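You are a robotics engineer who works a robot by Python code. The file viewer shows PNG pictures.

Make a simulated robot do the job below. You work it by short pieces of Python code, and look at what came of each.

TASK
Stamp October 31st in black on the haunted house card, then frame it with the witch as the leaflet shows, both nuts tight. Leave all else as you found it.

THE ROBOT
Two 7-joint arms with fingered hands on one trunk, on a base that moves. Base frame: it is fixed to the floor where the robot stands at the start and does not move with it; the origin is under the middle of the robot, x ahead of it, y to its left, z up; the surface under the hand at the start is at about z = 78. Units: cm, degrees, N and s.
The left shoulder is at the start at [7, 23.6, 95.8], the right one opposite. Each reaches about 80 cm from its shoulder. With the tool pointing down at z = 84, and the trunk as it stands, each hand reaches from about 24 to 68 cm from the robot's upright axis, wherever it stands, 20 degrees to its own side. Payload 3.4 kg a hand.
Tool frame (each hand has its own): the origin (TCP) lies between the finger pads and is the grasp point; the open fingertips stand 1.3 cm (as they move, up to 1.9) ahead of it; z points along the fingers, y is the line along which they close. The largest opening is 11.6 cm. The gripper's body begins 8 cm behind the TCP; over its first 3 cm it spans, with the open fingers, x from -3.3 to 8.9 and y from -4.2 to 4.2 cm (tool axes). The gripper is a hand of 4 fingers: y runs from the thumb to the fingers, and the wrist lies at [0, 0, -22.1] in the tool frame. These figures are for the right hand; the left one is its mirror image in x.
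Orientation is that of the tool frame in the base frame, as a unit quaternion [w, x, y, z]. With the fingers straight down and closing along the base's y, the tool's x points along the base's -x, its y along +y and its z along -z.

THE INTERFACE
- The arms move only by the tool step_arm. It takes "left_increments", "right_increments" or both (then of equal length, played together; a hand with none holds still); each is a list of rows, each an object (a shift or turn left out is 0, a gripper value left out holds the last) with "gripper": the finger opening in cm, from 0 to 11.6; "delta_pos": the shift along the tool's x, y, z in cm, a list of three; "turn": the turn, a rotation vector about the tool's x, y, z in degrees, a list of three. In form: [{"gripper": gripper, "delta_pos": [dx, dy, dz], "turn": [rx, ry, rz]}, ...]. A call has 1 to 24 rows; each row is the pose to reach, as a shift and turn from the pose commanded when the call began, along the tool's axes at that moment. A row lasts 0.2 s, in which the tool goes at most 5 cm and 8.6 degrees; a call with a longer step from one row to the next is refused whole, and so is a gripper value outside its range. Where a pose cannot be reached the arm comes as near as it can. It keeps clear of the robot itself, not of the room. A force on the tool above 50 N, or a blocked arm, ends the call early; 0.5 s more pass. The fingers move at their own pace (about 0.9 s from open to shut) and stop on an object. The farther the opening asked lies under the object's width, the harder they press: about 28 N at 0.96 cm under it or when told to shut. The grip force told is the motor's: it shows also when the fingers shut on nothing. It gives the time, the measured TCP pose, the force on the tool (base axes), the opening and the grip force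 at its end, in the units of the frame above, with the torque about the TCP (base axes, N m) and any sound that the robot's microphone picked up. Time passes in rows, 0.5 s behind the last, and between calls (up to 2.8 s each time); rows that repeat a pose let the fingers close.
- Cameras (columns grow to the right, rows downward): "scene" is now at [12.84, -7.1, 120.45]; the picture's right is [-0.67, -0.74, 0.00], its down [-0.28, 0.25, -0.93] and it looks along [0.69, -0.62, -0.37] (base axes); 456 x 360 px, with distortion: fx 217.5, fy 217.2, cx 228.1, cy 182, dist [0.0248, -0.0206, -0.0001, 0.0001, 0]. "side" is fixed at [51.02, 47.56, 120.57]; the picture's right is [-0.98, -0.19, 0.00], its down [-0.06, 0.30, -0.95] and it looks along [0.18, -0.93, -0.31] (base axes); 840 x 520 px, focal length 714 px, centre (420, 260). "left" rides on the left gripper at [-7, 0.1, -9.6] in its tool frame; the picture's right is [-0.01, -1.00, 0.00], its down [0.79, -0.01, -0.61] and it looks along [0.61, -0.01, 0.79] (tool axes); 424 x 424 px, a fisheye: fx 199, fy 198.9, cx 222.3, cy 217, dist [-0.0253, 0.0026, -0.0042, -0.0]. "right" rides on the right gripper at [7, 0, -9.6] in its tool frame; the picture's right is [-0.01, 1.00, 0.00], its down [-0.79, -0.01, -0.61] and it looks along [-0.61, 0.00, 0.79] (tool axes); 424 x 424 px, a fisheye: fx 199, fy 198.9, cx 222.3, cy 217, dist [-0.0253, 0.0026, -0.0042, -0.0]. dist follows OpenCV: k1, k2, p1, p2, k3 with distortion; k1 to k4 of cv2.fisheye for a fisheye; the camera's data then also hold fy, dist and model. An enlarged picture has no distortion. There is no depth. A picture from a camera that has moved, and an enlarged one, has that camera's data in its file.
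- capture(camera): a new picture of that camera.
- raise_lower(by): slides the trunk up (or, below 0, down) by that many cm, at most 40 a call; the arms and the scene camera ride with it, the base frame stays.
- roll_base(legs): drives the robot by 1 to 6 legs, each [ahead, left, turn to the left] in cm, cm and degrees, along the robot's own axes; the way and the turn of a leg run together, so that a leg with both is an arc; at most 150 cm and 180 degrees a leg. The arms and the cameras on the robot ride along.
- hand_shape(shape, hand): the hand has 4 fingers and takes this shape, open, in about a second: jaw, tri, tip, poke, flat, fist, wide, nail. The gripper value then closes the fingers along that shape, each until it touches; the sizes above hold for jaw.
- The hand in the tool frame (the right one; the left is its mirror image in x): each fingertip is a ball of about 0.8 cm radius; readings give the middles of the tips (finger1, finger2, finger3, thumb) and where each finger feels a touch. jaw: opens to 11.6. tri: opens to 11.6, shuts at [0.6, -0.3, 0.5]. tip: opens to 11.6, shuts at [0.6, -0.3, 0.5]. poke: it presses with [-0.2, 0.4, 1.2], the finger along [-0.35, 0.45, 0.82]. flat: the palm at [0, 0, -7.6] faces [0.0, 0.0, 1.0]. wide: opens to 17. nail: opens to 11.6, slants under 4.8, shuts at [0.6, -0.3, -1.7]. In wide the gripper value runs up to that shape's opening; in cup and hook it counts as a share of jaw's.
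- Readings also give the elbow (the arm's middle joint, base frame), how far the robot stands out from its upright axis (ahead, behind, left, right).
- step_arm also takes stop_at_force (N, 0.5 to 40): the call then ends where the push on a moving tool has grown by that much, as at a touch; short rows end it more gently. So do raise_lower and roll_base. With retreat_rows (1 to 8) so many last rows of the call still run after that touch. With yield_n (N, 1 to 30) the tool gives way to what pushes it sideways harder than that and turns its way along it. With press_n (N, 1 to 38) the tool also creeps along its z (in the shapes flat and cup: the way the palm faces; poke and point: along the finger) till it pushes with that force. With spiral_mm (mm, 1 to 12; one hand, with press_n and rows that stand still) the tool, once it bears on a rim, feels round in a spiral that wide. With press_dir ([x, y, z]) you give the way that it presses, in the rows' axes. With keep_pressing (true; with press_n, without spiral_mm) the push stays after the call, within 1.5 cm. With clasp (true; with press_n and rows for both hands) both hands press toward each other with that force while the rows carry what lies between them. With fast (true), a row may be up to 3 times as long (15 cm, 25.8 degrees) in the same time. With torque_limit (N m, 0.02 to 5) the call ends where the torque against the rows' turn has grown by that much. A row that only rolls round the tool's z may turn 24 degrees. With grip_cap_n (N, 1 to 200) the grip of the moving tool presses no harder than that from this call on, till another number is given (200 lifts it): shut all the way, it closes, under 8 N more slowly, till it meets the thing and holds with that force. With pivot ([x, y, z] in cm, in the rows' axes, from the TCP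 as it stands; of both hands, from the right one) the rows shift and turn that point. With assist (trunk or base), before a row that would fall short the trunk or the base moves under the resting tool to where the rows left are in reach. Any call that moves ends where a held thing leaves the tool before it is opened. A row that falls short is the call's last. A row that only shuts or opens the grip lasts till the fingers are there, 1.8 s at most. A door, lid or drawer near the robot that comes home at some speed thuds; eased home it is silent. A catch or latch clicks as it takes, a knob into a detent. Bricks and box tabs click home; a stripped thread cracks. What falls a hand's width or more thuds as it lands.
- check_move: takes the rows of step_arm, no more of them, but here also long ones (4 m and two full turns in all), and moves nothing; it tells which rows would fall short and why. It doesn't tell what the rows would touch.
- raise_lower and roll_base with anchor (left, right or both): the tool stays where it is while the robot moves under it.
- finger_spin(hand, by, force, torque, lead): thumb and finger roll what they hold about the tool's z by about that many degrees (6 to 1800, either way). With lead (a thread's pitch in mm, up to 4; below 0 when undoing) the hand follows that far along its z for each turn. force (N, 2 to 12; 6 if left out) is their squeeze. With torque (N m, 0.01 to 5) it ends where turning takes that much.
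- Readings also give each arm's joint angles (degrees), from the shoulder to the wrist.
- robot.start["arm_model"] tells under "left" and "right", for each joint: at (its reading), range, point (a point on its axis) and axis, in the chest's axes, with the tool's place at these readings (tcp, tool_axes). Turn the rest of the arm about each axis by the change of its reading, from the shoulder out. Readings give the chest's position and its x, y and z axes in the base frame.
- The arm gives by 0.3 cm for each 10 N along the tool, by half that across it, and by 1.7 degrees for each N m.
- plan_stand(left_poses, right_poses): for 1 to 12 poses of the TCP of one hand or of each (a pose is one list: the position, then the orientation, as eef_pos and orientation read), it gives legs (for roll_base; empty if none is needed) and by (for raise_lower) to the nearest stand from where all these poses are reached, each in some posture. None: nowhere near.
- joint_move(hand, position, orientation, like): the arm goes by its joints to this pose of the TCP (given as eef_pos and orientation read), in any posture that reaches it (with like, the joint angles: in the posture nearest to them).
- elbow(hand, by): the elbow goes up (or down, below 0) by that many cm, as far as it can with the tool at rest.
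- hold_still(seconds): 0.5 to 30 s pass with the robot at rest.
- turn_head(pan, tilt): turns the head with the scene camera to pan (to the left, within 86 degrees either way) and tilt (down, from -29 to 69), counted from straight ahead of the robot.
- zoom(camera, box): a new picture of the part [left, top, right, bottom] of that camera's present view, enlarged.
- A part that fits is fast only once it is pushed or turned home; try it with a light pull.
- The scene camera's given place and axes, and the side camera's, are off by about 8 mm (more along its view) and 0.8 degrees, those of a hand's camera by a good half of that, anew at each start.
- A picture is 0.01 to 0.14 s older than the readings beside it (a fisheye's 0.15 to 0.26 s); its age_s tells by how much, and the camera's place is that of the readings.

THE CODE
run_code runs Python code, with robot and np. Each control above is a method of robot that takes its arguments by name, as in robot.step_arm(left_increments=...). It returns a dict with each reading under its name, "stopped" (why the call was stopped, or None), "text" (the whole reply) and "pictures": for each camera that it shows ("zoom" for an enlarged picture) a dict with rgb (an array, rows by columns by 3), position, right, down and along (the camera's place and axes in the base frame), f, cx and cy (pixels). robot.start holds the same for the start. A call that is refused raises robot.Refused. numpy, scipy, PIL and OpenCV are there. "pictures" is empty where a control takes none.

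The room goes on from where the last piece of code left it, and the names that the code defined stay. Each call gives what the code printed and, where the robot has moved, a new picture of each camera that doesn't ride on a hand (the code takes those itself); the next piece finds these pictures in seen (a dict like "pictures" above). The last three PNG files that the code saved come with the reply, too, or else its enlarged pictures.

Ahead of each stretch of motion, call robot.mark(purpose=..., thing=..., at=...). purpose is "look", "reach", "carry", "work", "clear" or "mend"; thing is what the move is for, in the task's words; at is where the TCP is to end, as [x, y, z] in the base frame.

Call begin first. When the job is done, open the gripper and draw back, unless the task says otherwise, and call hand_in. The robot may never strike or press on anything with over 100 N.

Request:
begin()

```text
The code runs in /workdir/runs/start0.
time: 0.0
left_eef_pos: [48.8, -2.43, 102.9]
left_orientation: [0.0, 0.0, 1.0, 0.0]
left_wrist_force: [-0.2, 0.7, -0.8]
left_torque: [0.01, -0.01, 0.0]
left_width: 11.61
left_finger_force: 0.1
left_shape: jaw
left_fingertips: [[-1.87, 6.55, 0.5], [1.84, 6.55, 0.56], [1.84, -6.58, 0.49], [-1.97, -6.6, 0.47]]
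left_joint angles: [125.4, -10.3, -90.6, 31.8, -64.1, 115.1, -42.3]
left_elbow: [28.65, 15.98, 111.09]
right_eef_pos: [31.26, -46.14, 98.66]
right_orientation: [-0.001, 0.001, 1.0, -0.001]
right_wrist_force: [-0.3, 1.0, 0.1]
right_torque: [0.04, 0.04, -0.03]
right_width: 11.59
right_finger_force: 0.0
right_shape: jaw
right_fingertips: [[1.95, 6.59, 0.47], [-1.91, 6.58, 0.48], [-1.9, -6.58, 0.57], [1.83, -6.64, 0.51]]
right_joint angles: [22.0, 144.5, -17.4, 100.6, -38.9, 93.0, 82.4]
right_elbow: [1.74, -40.35, 116.86]
trunk travel left (down, up): [-46.5, 47.5]
robot x, y, heading: [0.34, -0.02, 0.1]
stands out: [58.3, 26.3, 29.6, 53.7]
chest position: [0.18, -0.19, 95.78]
chest axes: [[1.0, 0.0, -0.002], [0.0, 1.0, 0.0017], [0.002, -0.0017, 1.0]]
head pan, tilt: [-42.2, 21.7]
at 0 s; pictures: scene, side
```

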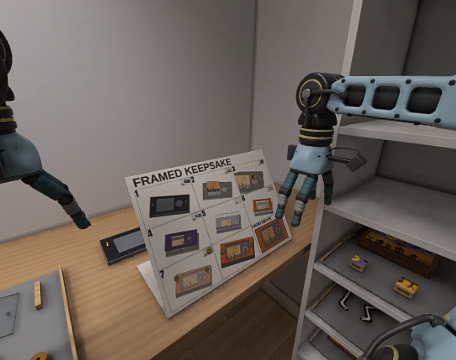

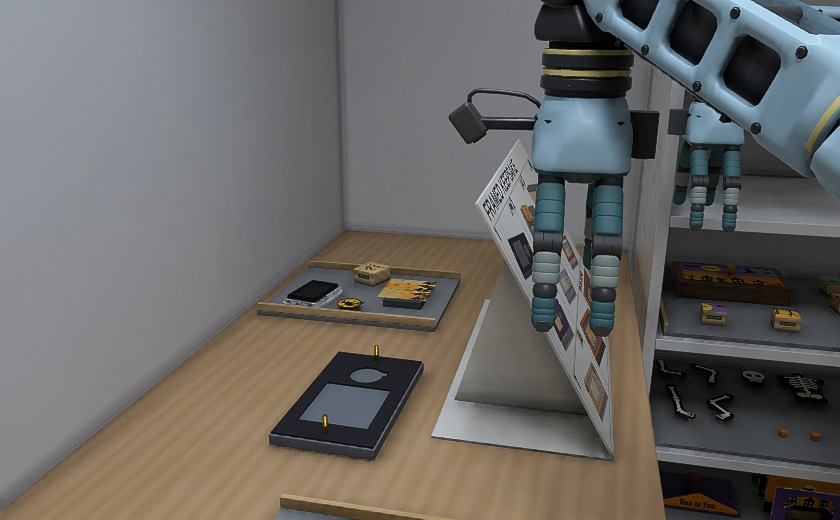

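```python
from PIL import Image
import cv2, json
print(robot.start.keys())
def save(p,name,scale=1):
    im=Image.fromarray(np.array(p['rgb']).astype(np.uint8))
    if scale!=1: im=im.resize((int(im.width*scale),int(im.height*scale)),Image.LANCZOS)
    im.save(name)
r=robot.zoom(camera='scene',box=[115,140,305,325])
p=r['pictures']['zoom']; print({k:v for k,v in p.items() if k!='rgb'}, p['rgb'].shape)
save(p,'z1.png')
r=robot.capture(camera='left'); save(r['pictures']['left'],'l.png',2)
print({k:v for k,v in r['pictures']['left'].items() if k!='rgb'})
r=robot.capture(camera='right'); save(r['pictures']['right'],'r.png',2)
print(robot.start['arm_model'])
```

```text
dict_keys(['stopped', 'text', 'time', 'left_eef_pos', 'left_orientation', 'left_wrist_force', 'left_torque', 'left_width', 'left_finger_force', 'left_shape', 'left_fingertips', 'left_joint angles', 'left_elbow', 'right_eef_pos', 'right_orientation', 'right_wrist_force', 'right_torque', 'right_width', 'right_finger_force', 'right_shape', 'right_fingertips', 'right_joint angles', 'right_elbow', 'trunk travel left (down, up)', 'robot x, y, heading', 'stands out', 'chest position', 'chest axes', 'head pan, tilt', 'pictures', 'arm_model'])
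{'position': array([ 12.84,  -7.1 , 120.45]), 'right': array([-6.722e-01, -7.403e-01,  1.000e-04]), 'down': array([-0.2758,  0.2503, -0.9281]), 'along': array([ 0.6871, -0.6239, -0.3724]), 'f': 424.6, 'cx': 262.9, 'cy': 81.9, 'age_s': 0.026} (360, 456, 3)
{'position': array([ 55.74,  -2.54, 112.46]), 'right': array([ 0.0091, -1.    ,  0.0017]), 'down': array([-0.7935, -0.0062,  0.6085]), 'along': array([-0.6084, -0.0069, -0.7935]), 'f': 199.0, 'cx': 222.3, 'cy': 217.0, 'fy': 198.9, 'dist': array([-0.0253,  0.0026, -0.0042, -0.    ]), 'model': 'fisheye', 'age_s': 0.223}
{'left': {'at': [125.44, -10.26, -90.6, 31.76, -64.11, 115.12, -42.27], 'range': [[-66.0, 170.0], [-23.0, 147.0], [-147.0, 147.0], [2.0, 144.0], [-164.0, 164.0], [-115.0, 115.0], [-172.0, 172.0]], 'point': [[6.81, 17.08, -0.01], [6.81, 23.77, -0.02], [13.38, 22.31, 4.68], [28.31, 16.1, 15.32], [35.75, 11.74, 20.62], [48.29, -2.07, 29.46], [48.31, -2.08, 23.96]], 'axis': [[0.0, -1.0, 0.0017], [-0.5814, 0.0014, 0.8136], [-0.8006, 0.1772, -0.5724], [0.5829, 0.0089, -0.8125], [-0.6076, 0.6687, -0.4286], [0.7399, 0.6727, 0.0008], [-0.0036, 0.0028, 1.0]], 'slides': [False, False, False, False, False, False, False], 'tcp': [48.37, -2.13, 7.32], 'tool_axes': [[-1.0, -0.0002, -0.0036], [-0.0002, 1.0, -0.0028], [0.0036, -0.0028, -1.0]]}, 'right': {'at': [22.02, 144.52, -17.44, 100.59, -38.87, 93.05, 82.38], 'range': [[-66.0, 170.0], [-23.0, 147.0], [-147.0, 147.0], [2.0, 144.0], [-164.0, 164.0], [-115.0, 115.0], [-172.0, 172.0]], 'point': [[6.81, -16.76, 0.05], [6.81, -23.45, 0.06], [4.29, -28.2, 6.26], [1.14, -39.99, 21.29], [10.39, -43.04, 24.07], [30.81, -45.79, 25.24], [30.82, -45.81, 19.74]], 'axis': [[0.0, -1.0, 0.0017], [-0.9263, -0.0006, -0.3767], [-0.3068, -0.5791, 0.7553], [0.069, 0.778, 0.6245], [0.9895,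 -0.1331, 0.0565], [0.1335, 0.991, -0.0026], [0.0029, -0.0031, -1.0]], 'slides': [False, False, False, False, False, False, False], 'tcp': [30.87, -45.86, 3.1], 'tool_axes': [[-1.0, 0.0009, -0.0029], [0.0009, 1.0, -0.0031], [0.0029, -0.0031, -1.0]]}}
at 0 s; pictures: z1.png, l.png, r.png
```

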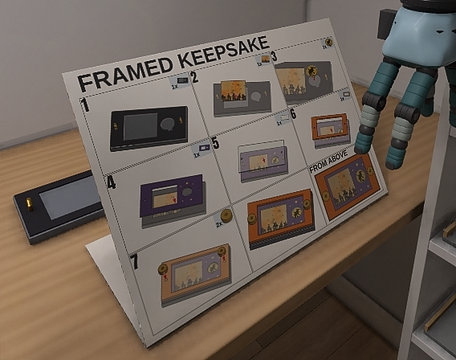

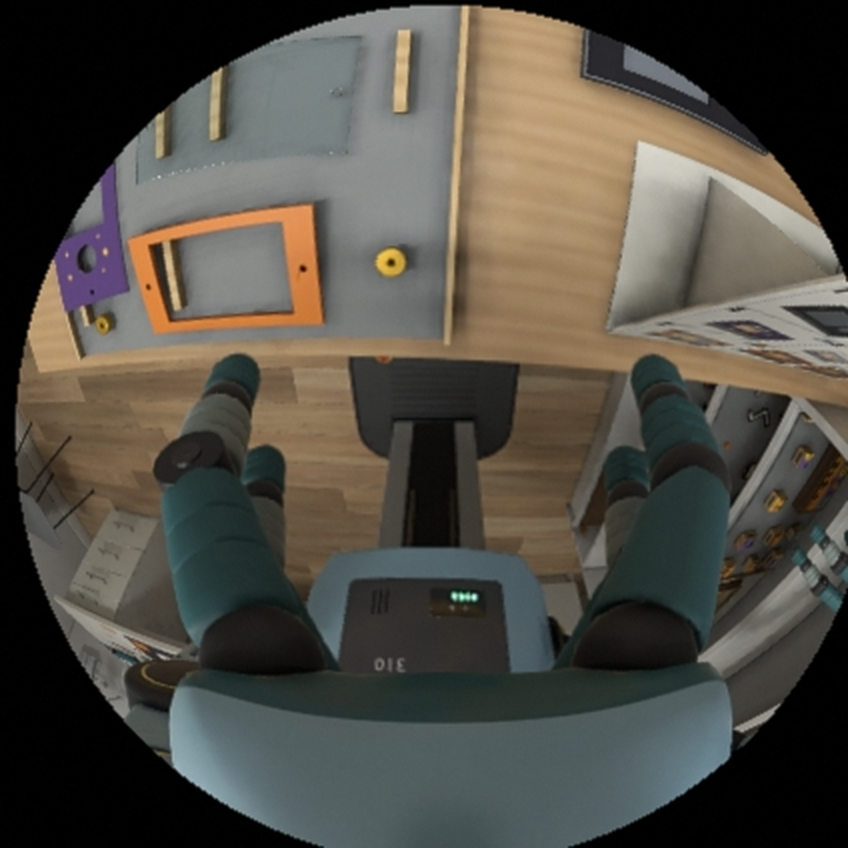

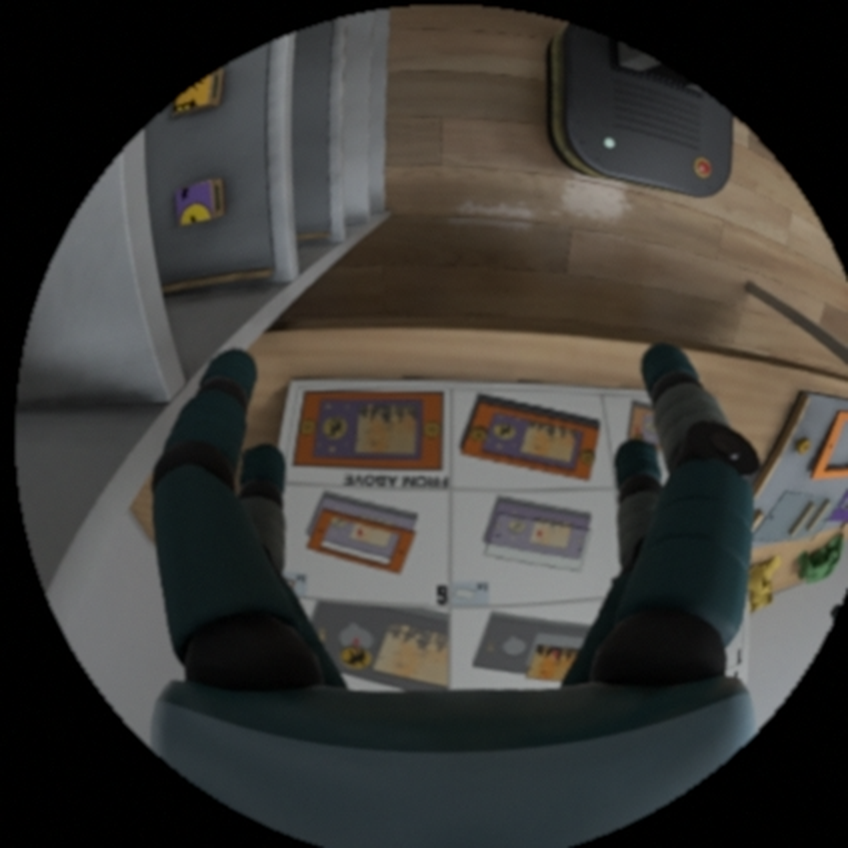

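```python
def Z(cam,box,name=None,scale=2):
    r=robot.zoom(camera=cam,box=box); p=r['pictures']['zoom']
    if name: save(p,name,scale)
    return p
a=Z('scene',[130,165,215,245],'a.png')
b=Z('scene',[195,150,285,235],'b.png')
c=Z('scene',[205,205,295,285],'c.png')
```

```text
at 0 s; pictures: a.png, b.png, c.png
```

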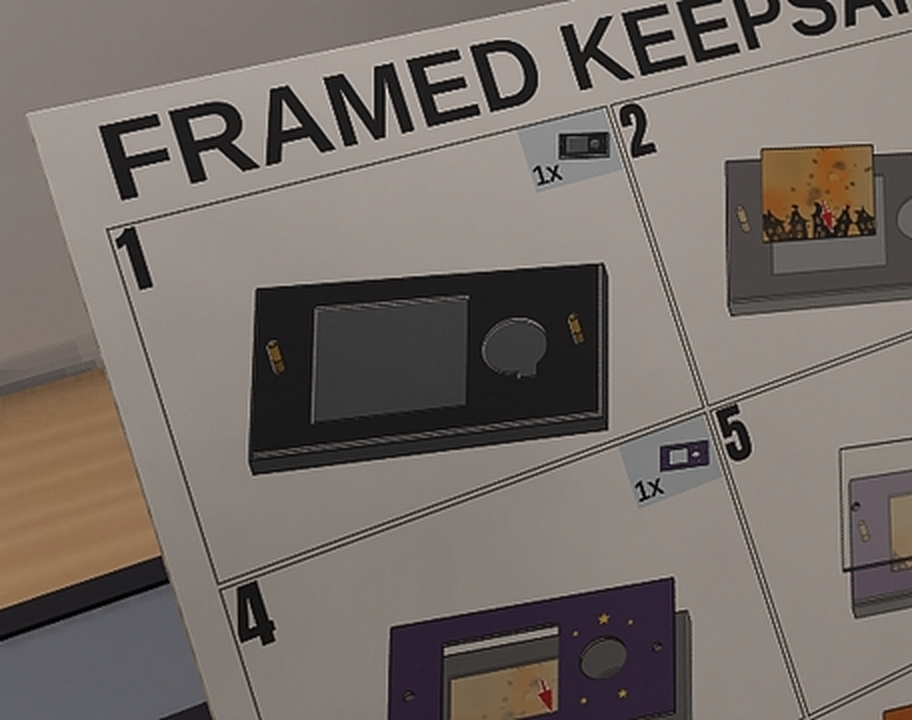

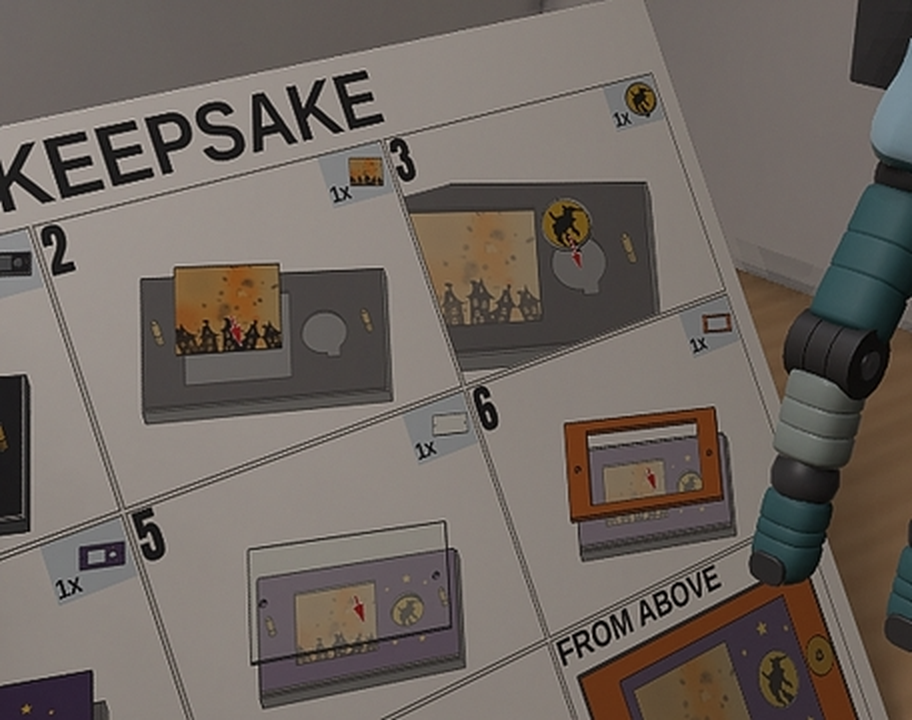

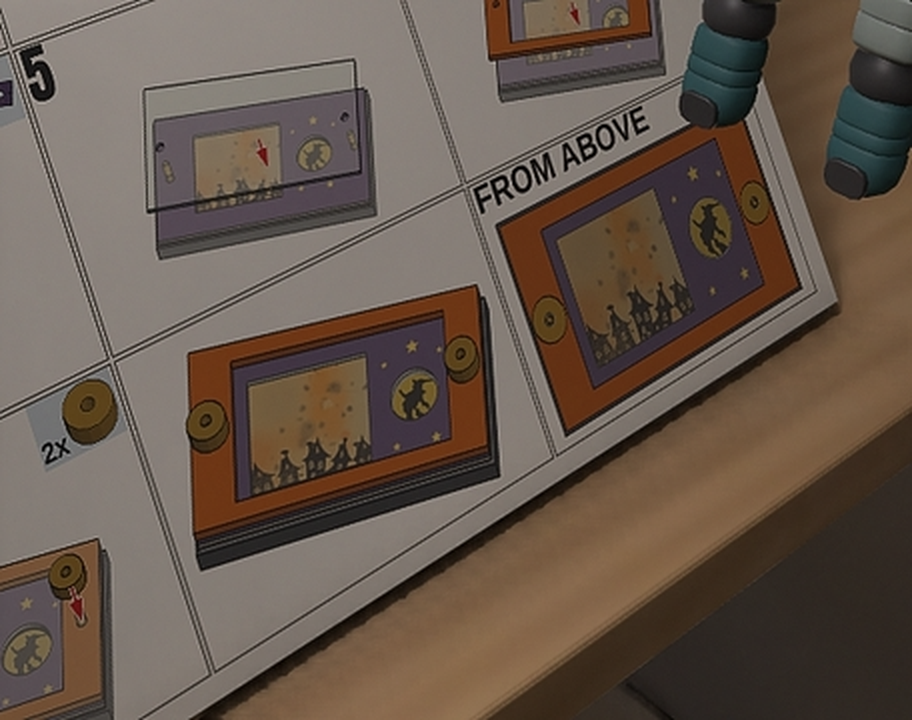

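```python
a=Z('scene',[145,220,235,310],'a.png')
b=Z('side',[250,230,470,350],'b.png',1.5)
c=Z('side',[260,330,460,470],'c.png',1.5)
```

```text
at 0 s; pictures: a.png, b.png, c.png
```

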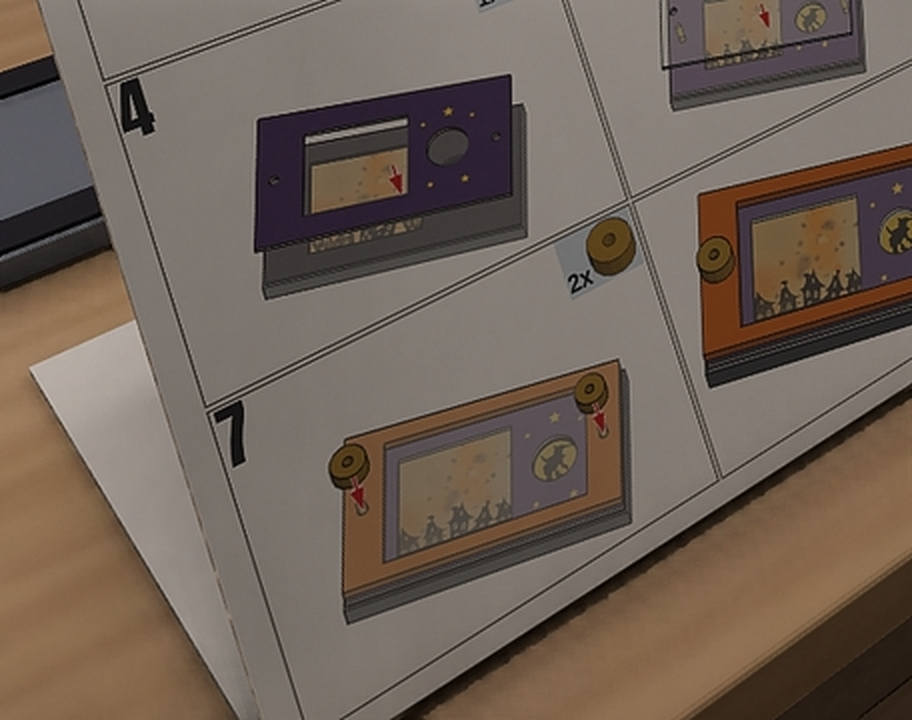

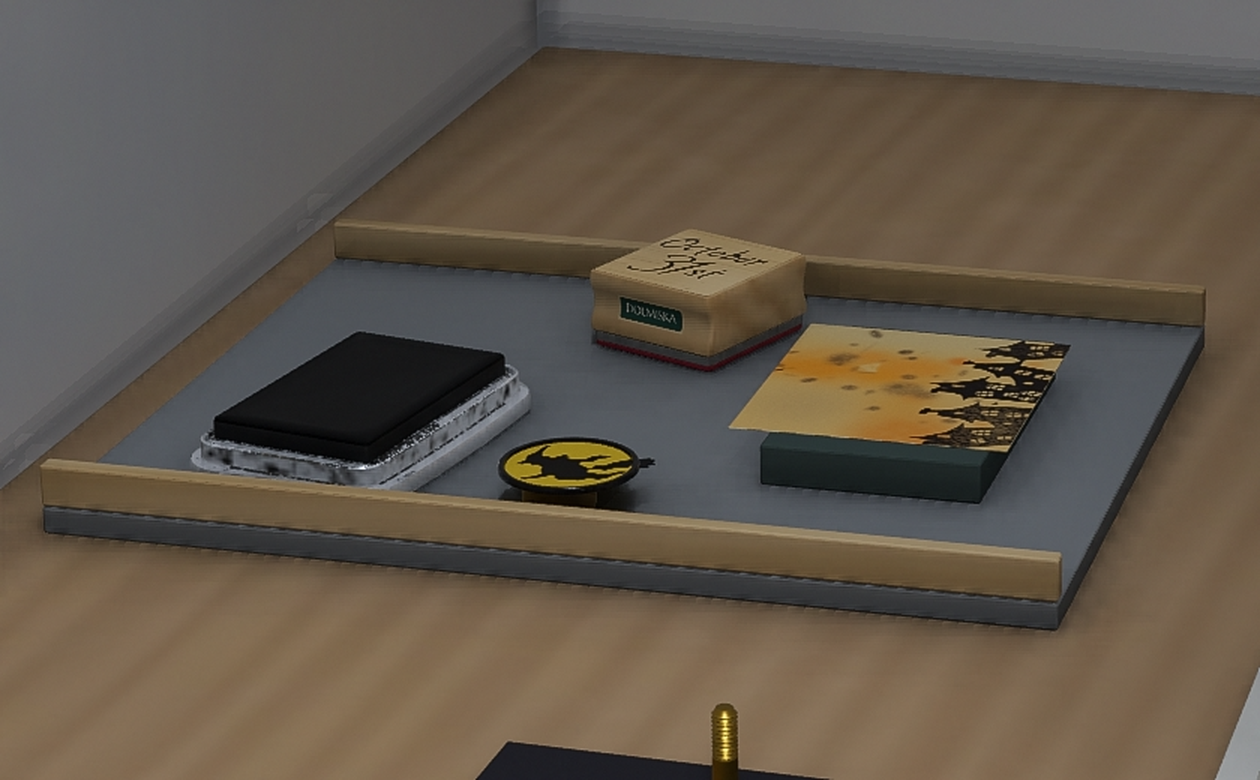

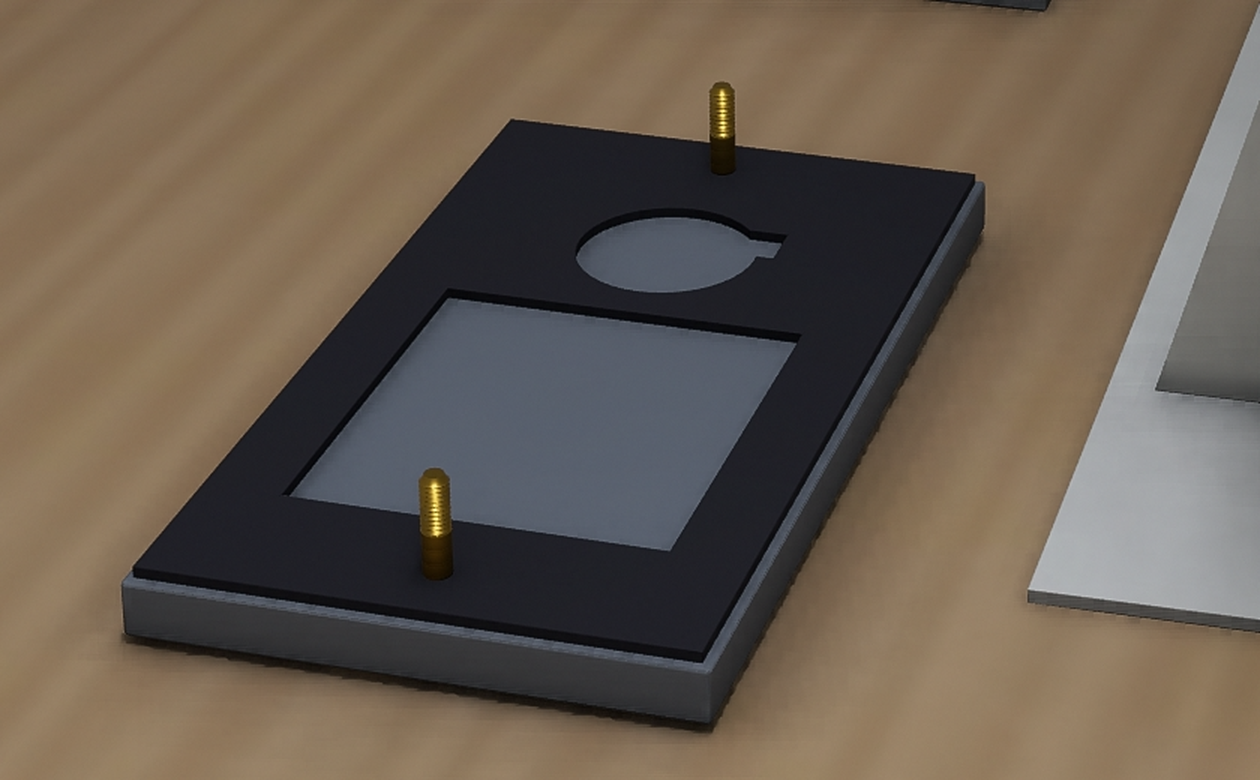

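```python
a=Z('side',[650,240,840,360],'a.png',1.5)
b=Z('side',[650,340,840,520],'b.png',1.5)
c=Z('scene',[305,215,456,360],'c.png',2)
```

```text
at 0 s; pictures: a.png, b.png, c.png
```

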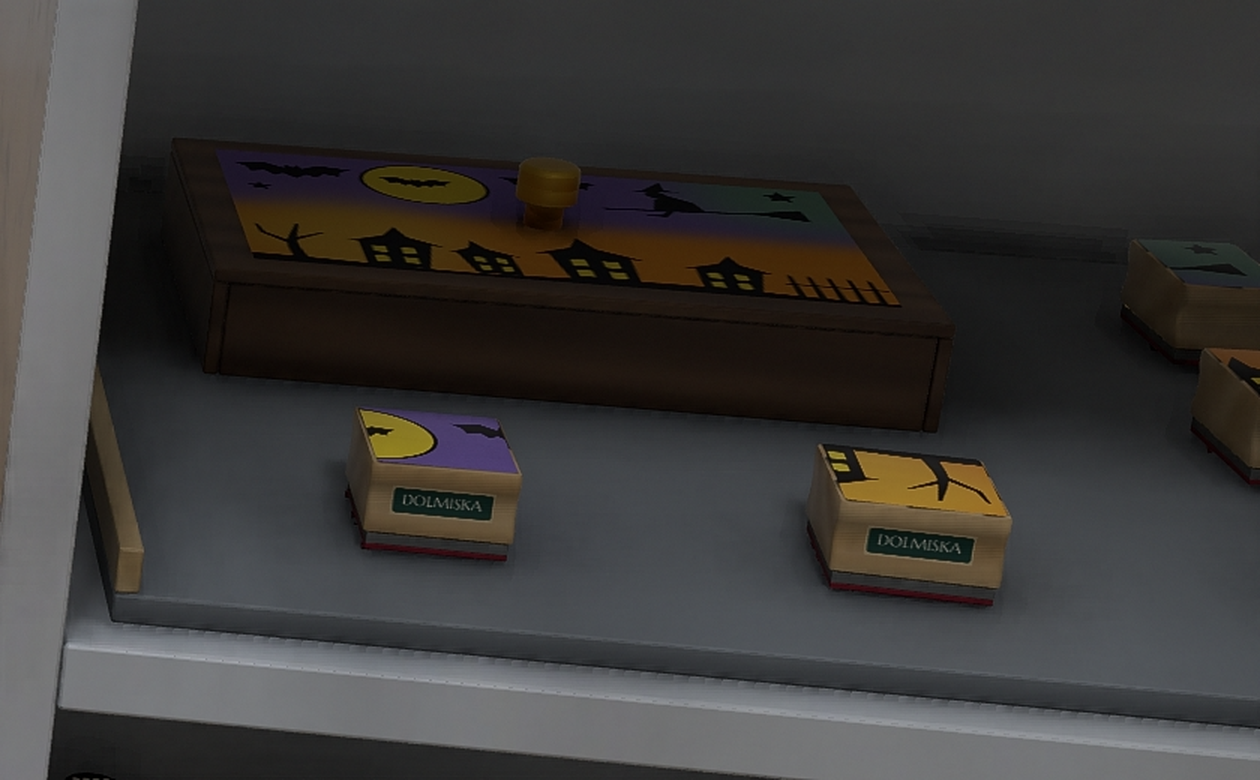

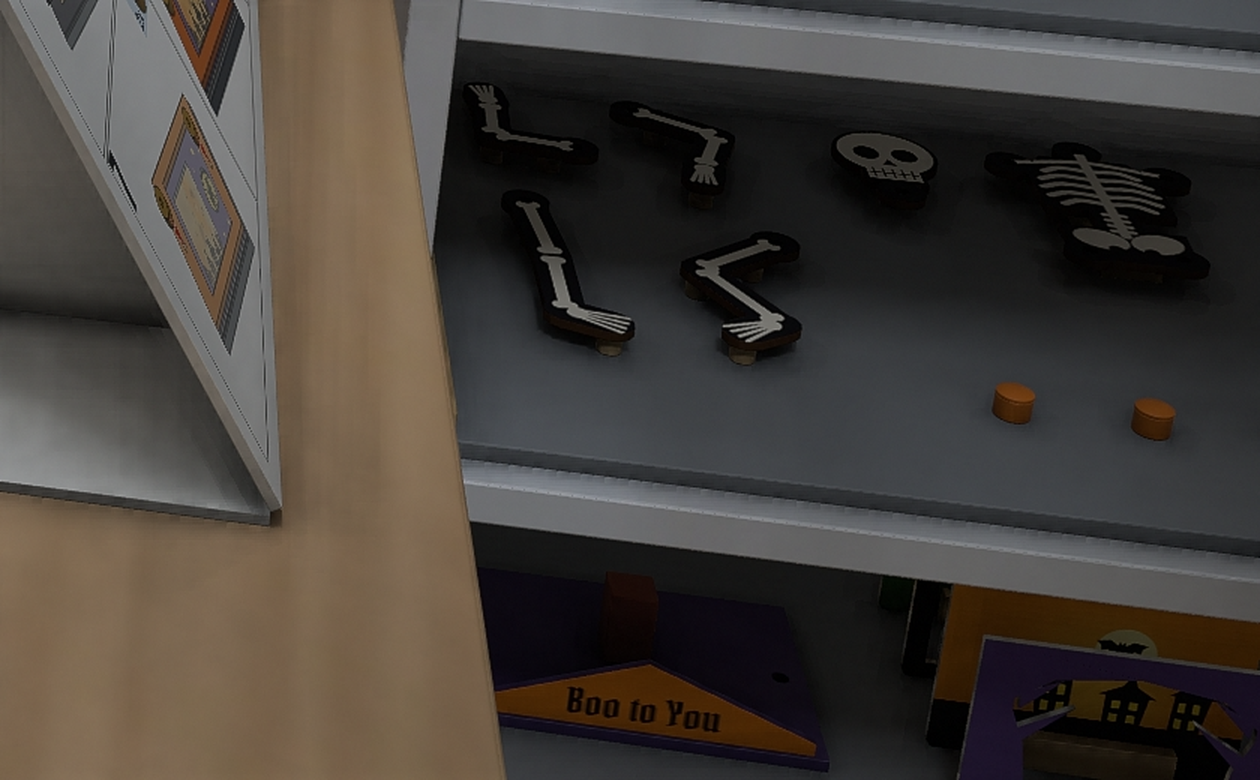

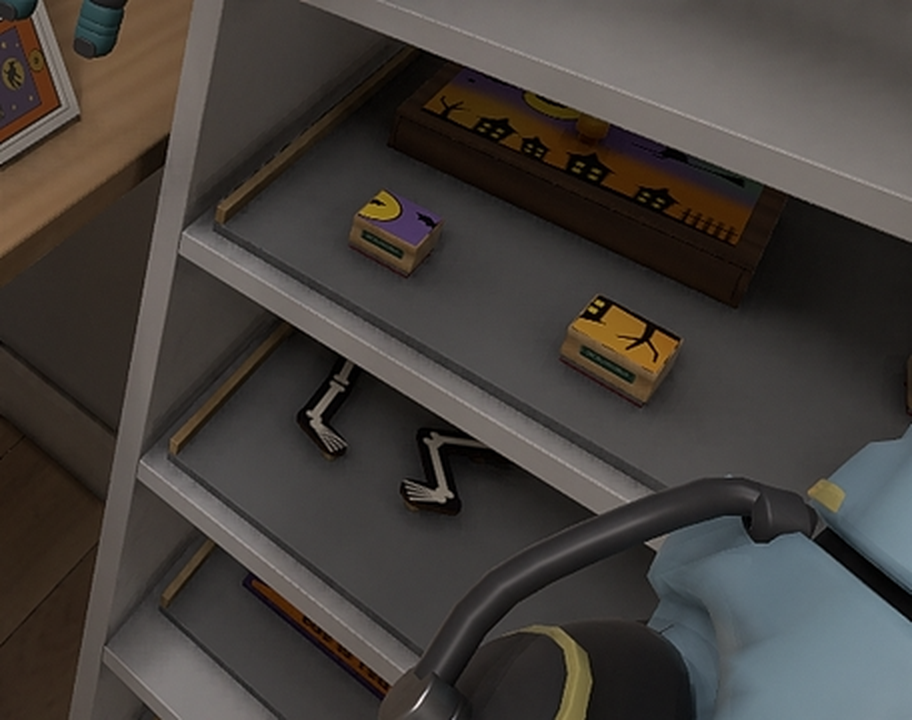

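```python
from scipy.spatial.transform import Rotation as Rot
np.set_printoptions(precision=2,suppress=True,linewidth=160)
def ray(p,u,v):
    fx=p['f']; fy=p.get('fy',fx)
    if p.get('dist') is not None:
        K=np.array([[fx,0,p['cx']],[0,fy,p['cy']],[0,0,1.]])
        if p.get('model')=='fisheye':
            xd=(u-p['cx'])/fx; yd=(v-p['cy'])/fy; td=np.hypot(xd,yd); k=p['dist']; t=td
            for _ in range(20): t=td/(1+k[0]*t**2+k[1]*t**4+k[2]*t**6+k[3]*t**8)
            s=np.sin(t)/max(td,1e-9); d=np.array([xd*s,yd*s,np.cos(t)])
        else:
            x,y=cv2.undistortPoints(np.array([[[u,v]]],float),K,np.array(p['dist'],float))[0,0]; d=np.array([x,y,1.])
    else:
        d=np.array([(u-p['cx'])/fx,(v-p['cy'])/fy,1.])
    w=d[0]*np.array(p['right'])+d[1]*np.array(p['down'])+d[2]*np.array(p['along'])
    return np.array(p['position'],float), w/np.linalg.norm(w)
def onz(p,u,v,z,s=1):
    if s!=1: u=(u+.5)/s-.5; v=(v+.5)/s-.5
    o,d=ray(p,u,v); return o+d*(z-o[2])/d[2]
def proj(p,P):
    P=np.atleast_2d(np.array(P,float))-np.array(p['position'])
    c=np.stack([P@np.array(p['right']),P@np.array(p['down']),P@np.array(p['along'])],-1)
    fx=p['f']; fy=p.get('fy',fx)
    if p.get('dist') is not None and p.get('model')=='fisheye':
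        r=np.hypot(c[:,0],c[:,1]); t=np.arctan2(r,c[:,2]); k=p['dist']
        td=t*(1+k[0]*t**2+k[1]*t**4+k[2]*t**6+k[3]*t**8)
        x=c[:,0]/np.maximum(r,1e-9)*td; y=c[:,1]/np.maximum(r,1e-9)*td
    else:
        x=c[:,0]/c[:,2]; y=c[:,1]/c[:,2]
        if p.get('dist') is not None:
            k1,k2,p1,p2,k3=p['dist']; r2=x*x+y*y; f=1+k1*r2+k2*r2**2+k3*r2**3
            x,y=x*f+2*p1*x*y+p2*(r2+2*x*x), y*f+p1*(r2+2*y*y)+2*p2*x*y
    return np.stack([x*fx+p['cx'],y*fy+p['cy']],-1)
def tri(*obs):
    A=np.zeros((3,3)); b=np.zeros(3); rs=[]
    for ob in obs:
        p,u,v=ob[:3]; s=ob[3] if len(ob)>3 else 1
        o,d=ray(p,(u+.5)/s-.5,(v+.5)/s-.5); M=np.eye(3)-np.outer(d,d); A+=M; b+=M@o; rs.append((o,M))
    X=np.linalg.solve(A,b); return X,[round(float(np.linalg.norm(M@(X-o))),2) for o,M in rs]
S0=robot.start['pictures']['side']; C0=robot.start['pictures']['scene']
L0=robot.capture(camera='left')['pictures']['left']; R0=robot.capture(camera='right')['pictures']['right']
print({k:v for k,v in C0.items() if k!='rgb'})
for n,(u,v,z) in dict(base_nl=(270,446,78),base_nr=(373,459,78),base_fr=(423,368,78),tray_nl=(258,316,78),tray_nr=(435,331,78),tray_fr=(461,278,78),stamp=(371,268,81.5),card=(408,290,80.5),pad=(314,290,80.5),witch=(349,302,80),leaf_nl=(432,437,78),leaf_nr=(613,459,78),leaf_fl=(487,300,78),corner=(344,231,78),tabledge=(655,440,78),tabledge2=(632,260,78),ptray=(281,500,79.5),wall=(0,505,78)).items():
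    print(n,onz(S0,u,v,z))
print('leaf top near',tri((S0,476,203),(C0,125,178)),'far',tri((S0,518,140),(C0,262,150)))
print('leaf bot near',tri((S0,613,459),(C0,167,319)))
for n,(u,v,z) in dict(nut1=(391,261,80),nut2=(103,324,80),fr1=(314,204,80),fr2=(324,322,80),fr3=(157,334,80),fr4=(129,238,80),pane1=(363,37,80),pane2=(348,152,80),pane3=(137,182,80),edge=(450,358,78),leaf=(610,332,78),base=(584,78,79)).items():
    print(n,onz(L0,u,v,z,2))
```

```text
{'position': array([ 12.84,  -7.1 , 120.45]), 'right': array([-0.67, -0.74,  0.  ]), 'down': array([-0.28,  0.25, -0.93]), 'along': array([ 0.69, -0.62, -0.37]), 'f': 217.5, 'cx': 228.1, 'cy': 182.0, 'fy': 217.2, 'dist': array([ 0.02, -0.02, -0.  ,  0.  ,  0.  ]), 'model': 'radial', 'age_s': 0.026}
base_nl [ 79.31 -15.07  78.  ]
base_nr [ 67.85 -14.77  78.  ]
base_fr [ 66.57 -36.37  78.  ]
tray_nl [ 95.14 -49.23  78.  ]
tray_nr [ 67.05 -48.65  78.  ]
tray_fr [ 66.41 -72.89  78.  ]
stamp [ 81.04 -65.25  81.5 ]
card [ 73.14 -58.42  80.5 ]
pad [ 88.05 -55.58  80.5 ]
witch [ 81.38 -52.73  80.  ]
leaf_nl [ 62.54 -20.07  78.  ]
leaf_nr [ 43.31 -19.43  78.  ]
leaf_fl [ 60.74 -62.81  78.  ]
corner [ 96.07 -99.24  78.  ]
tabledge [ 38.58 -24.01  78.  ]
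tabledge2 [ 35.26 -89.53  78.  ]
ptray [73.91 -4.62 79.5 ]
wall [100.42  -0.89  78.  ]
leaf top near (array([ 58.27, -19.67, 104.52]), [0.06, 0.06]) far (array([ 56.62, -61.58, 104.27]), [0.37, 0.37])
leaf bot near (array([ 43.48, -18.45,  78.69]), [0.08, 0.08])
nut1 [48.68  1.76 80.  ]
nut2 [46.51 36.52 80.  ]
fr1 [54.12  7.92 80.  ]
fr2 [43.39  8.07 80.  ]
fr3 [44.01 27.75 80.  ]
fr4 [55.16 28.72 80.  ]
pane1 [68.99  3.78 80.  ]
pane2 [58.28  4.92 80.  ]
pane3 [60.69 26.55 80.  ]
edge [38.6  -3.23 78.  ]
leaf [ 42.15 -18.94  78.  ]
base [ 66.21 -13.64  79.  ]
at 0 s; pictures: none, as the robot has not moved
```

```python
za=Z('side',[650,240,840,360]); zc=Z('scene',[305,215,456,360])
print('shelf corner',tri((za,64,643,1.5),(zc,183,234,2)))
print('stamp on shelf',tri((za,378,458,1.5),(zc,352,207,2)),tri((za,521,473,1.5),(zc,412,250,2)))
print(onz(R0,386,213,0,2),onz(R0,732,170,20,2),onz(R0,700,197,20,2),onz(R0,580,175,20,2),onz(R0,550,40,20,2))
q=[0,0,1,0]
for poses in ([[81,-65,82]+q,[88,-55.6,82]+q,[73,-58,82]+q,[73,-24,80]+q],):
    print(robot.plan_stand(right_poses=poses)['text'])
    print(robot.plan_stand(left_poses=poses)['text'])
print(robot.plan_stand(left_poses=[[49,18,81]+q,[64,15,81]+q,[55,38,81]+q,[73,-26,81]+q])['text'])
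a=Z('left',[20,10,240,190],'a.png',2.5)
b=Z('right',[260,0,424,130],'b.png',2)
```

```text
shelf corner (array([ 33.68, -60.28,  74.11]), [0.31, 0.31])
stamp on shelf (array([ 26.2 , -65.18,  77.79]), [0.03, 0.03]) (array([ 22.83, -64.56,  77.66]), [0.29, 0.29])
[ 33.47 -61.57   0.  ] [ 9.74 25.2  20.  ] [20.2  15.35 20.  ] [ 21.46 -16.92  20.  ] [-12.05 -23.75  20.  ]
legs: [[37.5, -22.5, 0.0]]
by: 20.0
legs: [[22.5, -30.0, 0.0], [0.0, 0.0, -90.0]]
by: 0.0
legs: [[22.5, -22.5, 0.0], [0.0, 0.0, -15.0]]
by: 0.0
at 0 s; pictures: scene, side, a.png, b.png
```

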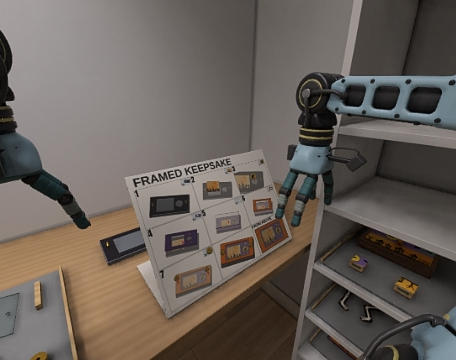

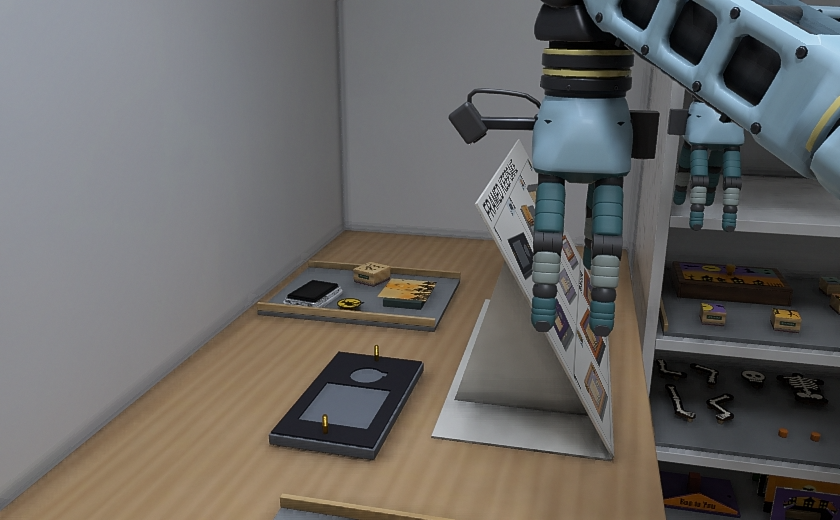

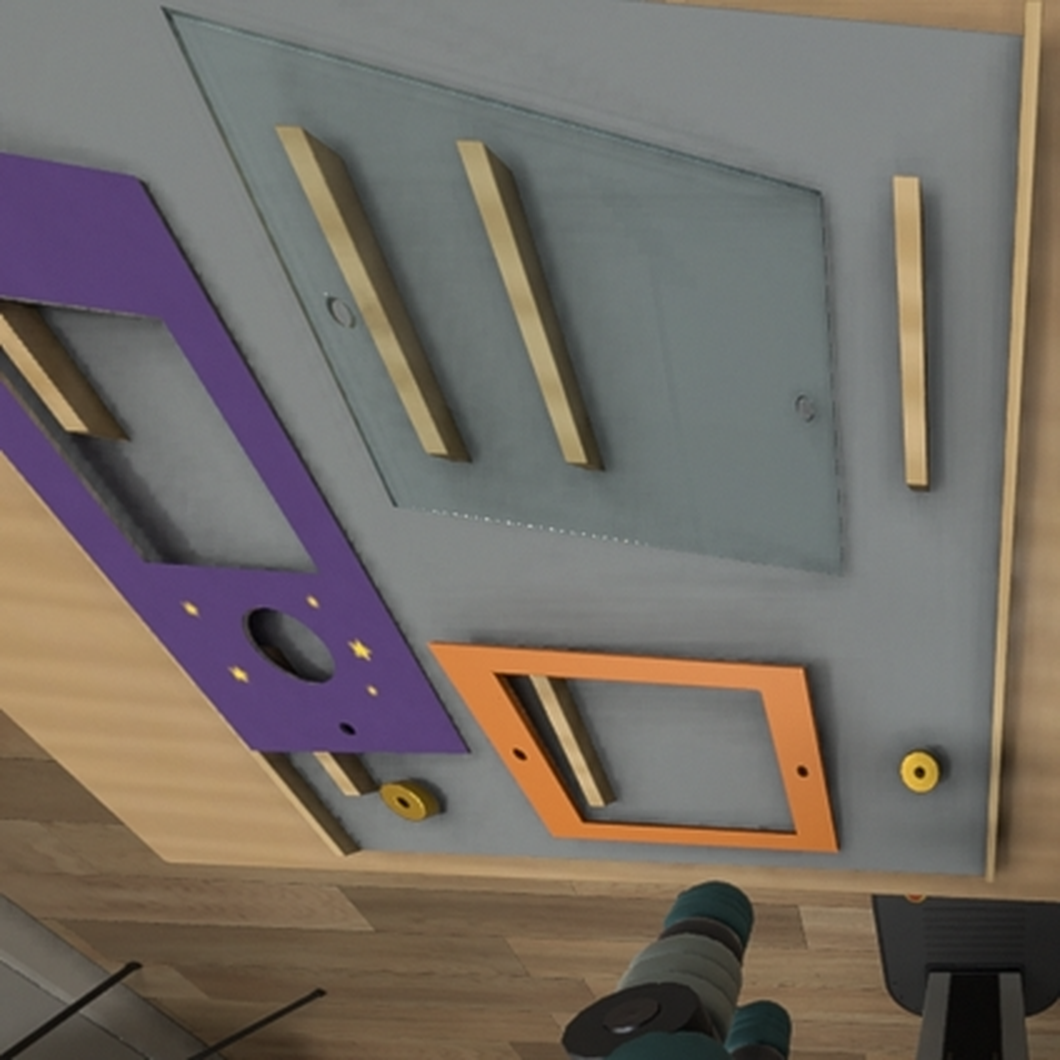

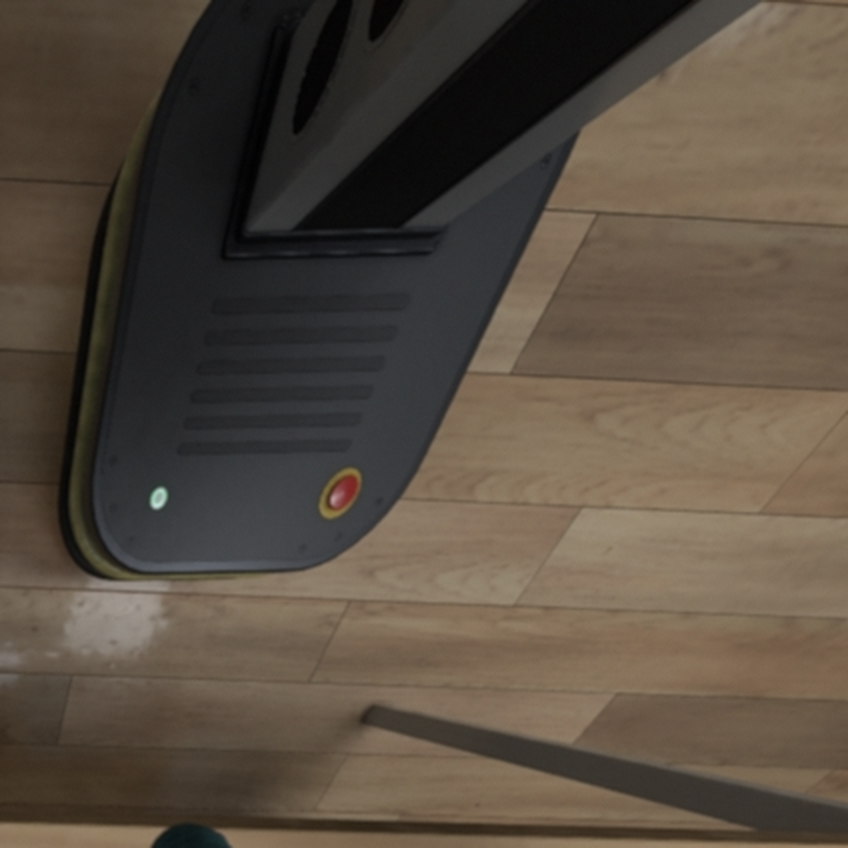

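```python
print({k:v for k,v in b.items() if k!='rgb'})
print('button',tri((L0,384,357,2),(b,341,493,2)))
print('col corner R',tri((L0,476,420,2),(b,226,254,2)),'L',tri((L0,393,420,2),(b,440,250,2)))
print('leg',onz(b,368,715,0,2))
for z in (70,80,90): print('chest',z,onz(L0,434,548,z,2),onz(L0,434,580,z,2),onz(L0,340,552,z,2))
a=Z('left',[130,160,300,350],'a.png',2)
c=Z('right',[300,110,424,330],'c.png',2)
```

```text
{'position': array([ 24.33, -46.09, 108.13]), 'right': array([0.01, 1.  , 0.  ]), 'down': array([ 0.8 , -0.01,  0.61]), 'along': array([ 0.61, -0.  , -0.8 ]), 'f': 218.8, 'cx': -45.4, 'cy': 469.0, 'age_s': 0.229}
button (array([12.87, 11.81, 25.54]), [0.05, 0.05])
col corner R (array([ -5.59, -11.56,  25.88]), [0.1, 0.1]) L (array([-5.18, 10.59, 26.85]), [0.02, 0.02])
leg [44.79 56.43  0.  ]
chest 70 [-2.43 -1.16 70.  ] [-13.6   -1.02  70.  ] [-4.75 16.55 70.  ]
chest 80 [11.27 -1.48 80.  ] [ 2.73 -1.38 80.  ] [ 9.5  12.05 80.  ]
chest 90 [24.97 -1.81 90.  ] [19.06 -1.74 90.  ] [23.75  7.56 90.  ]
at 0 s; pictures: a.png, c.png
```

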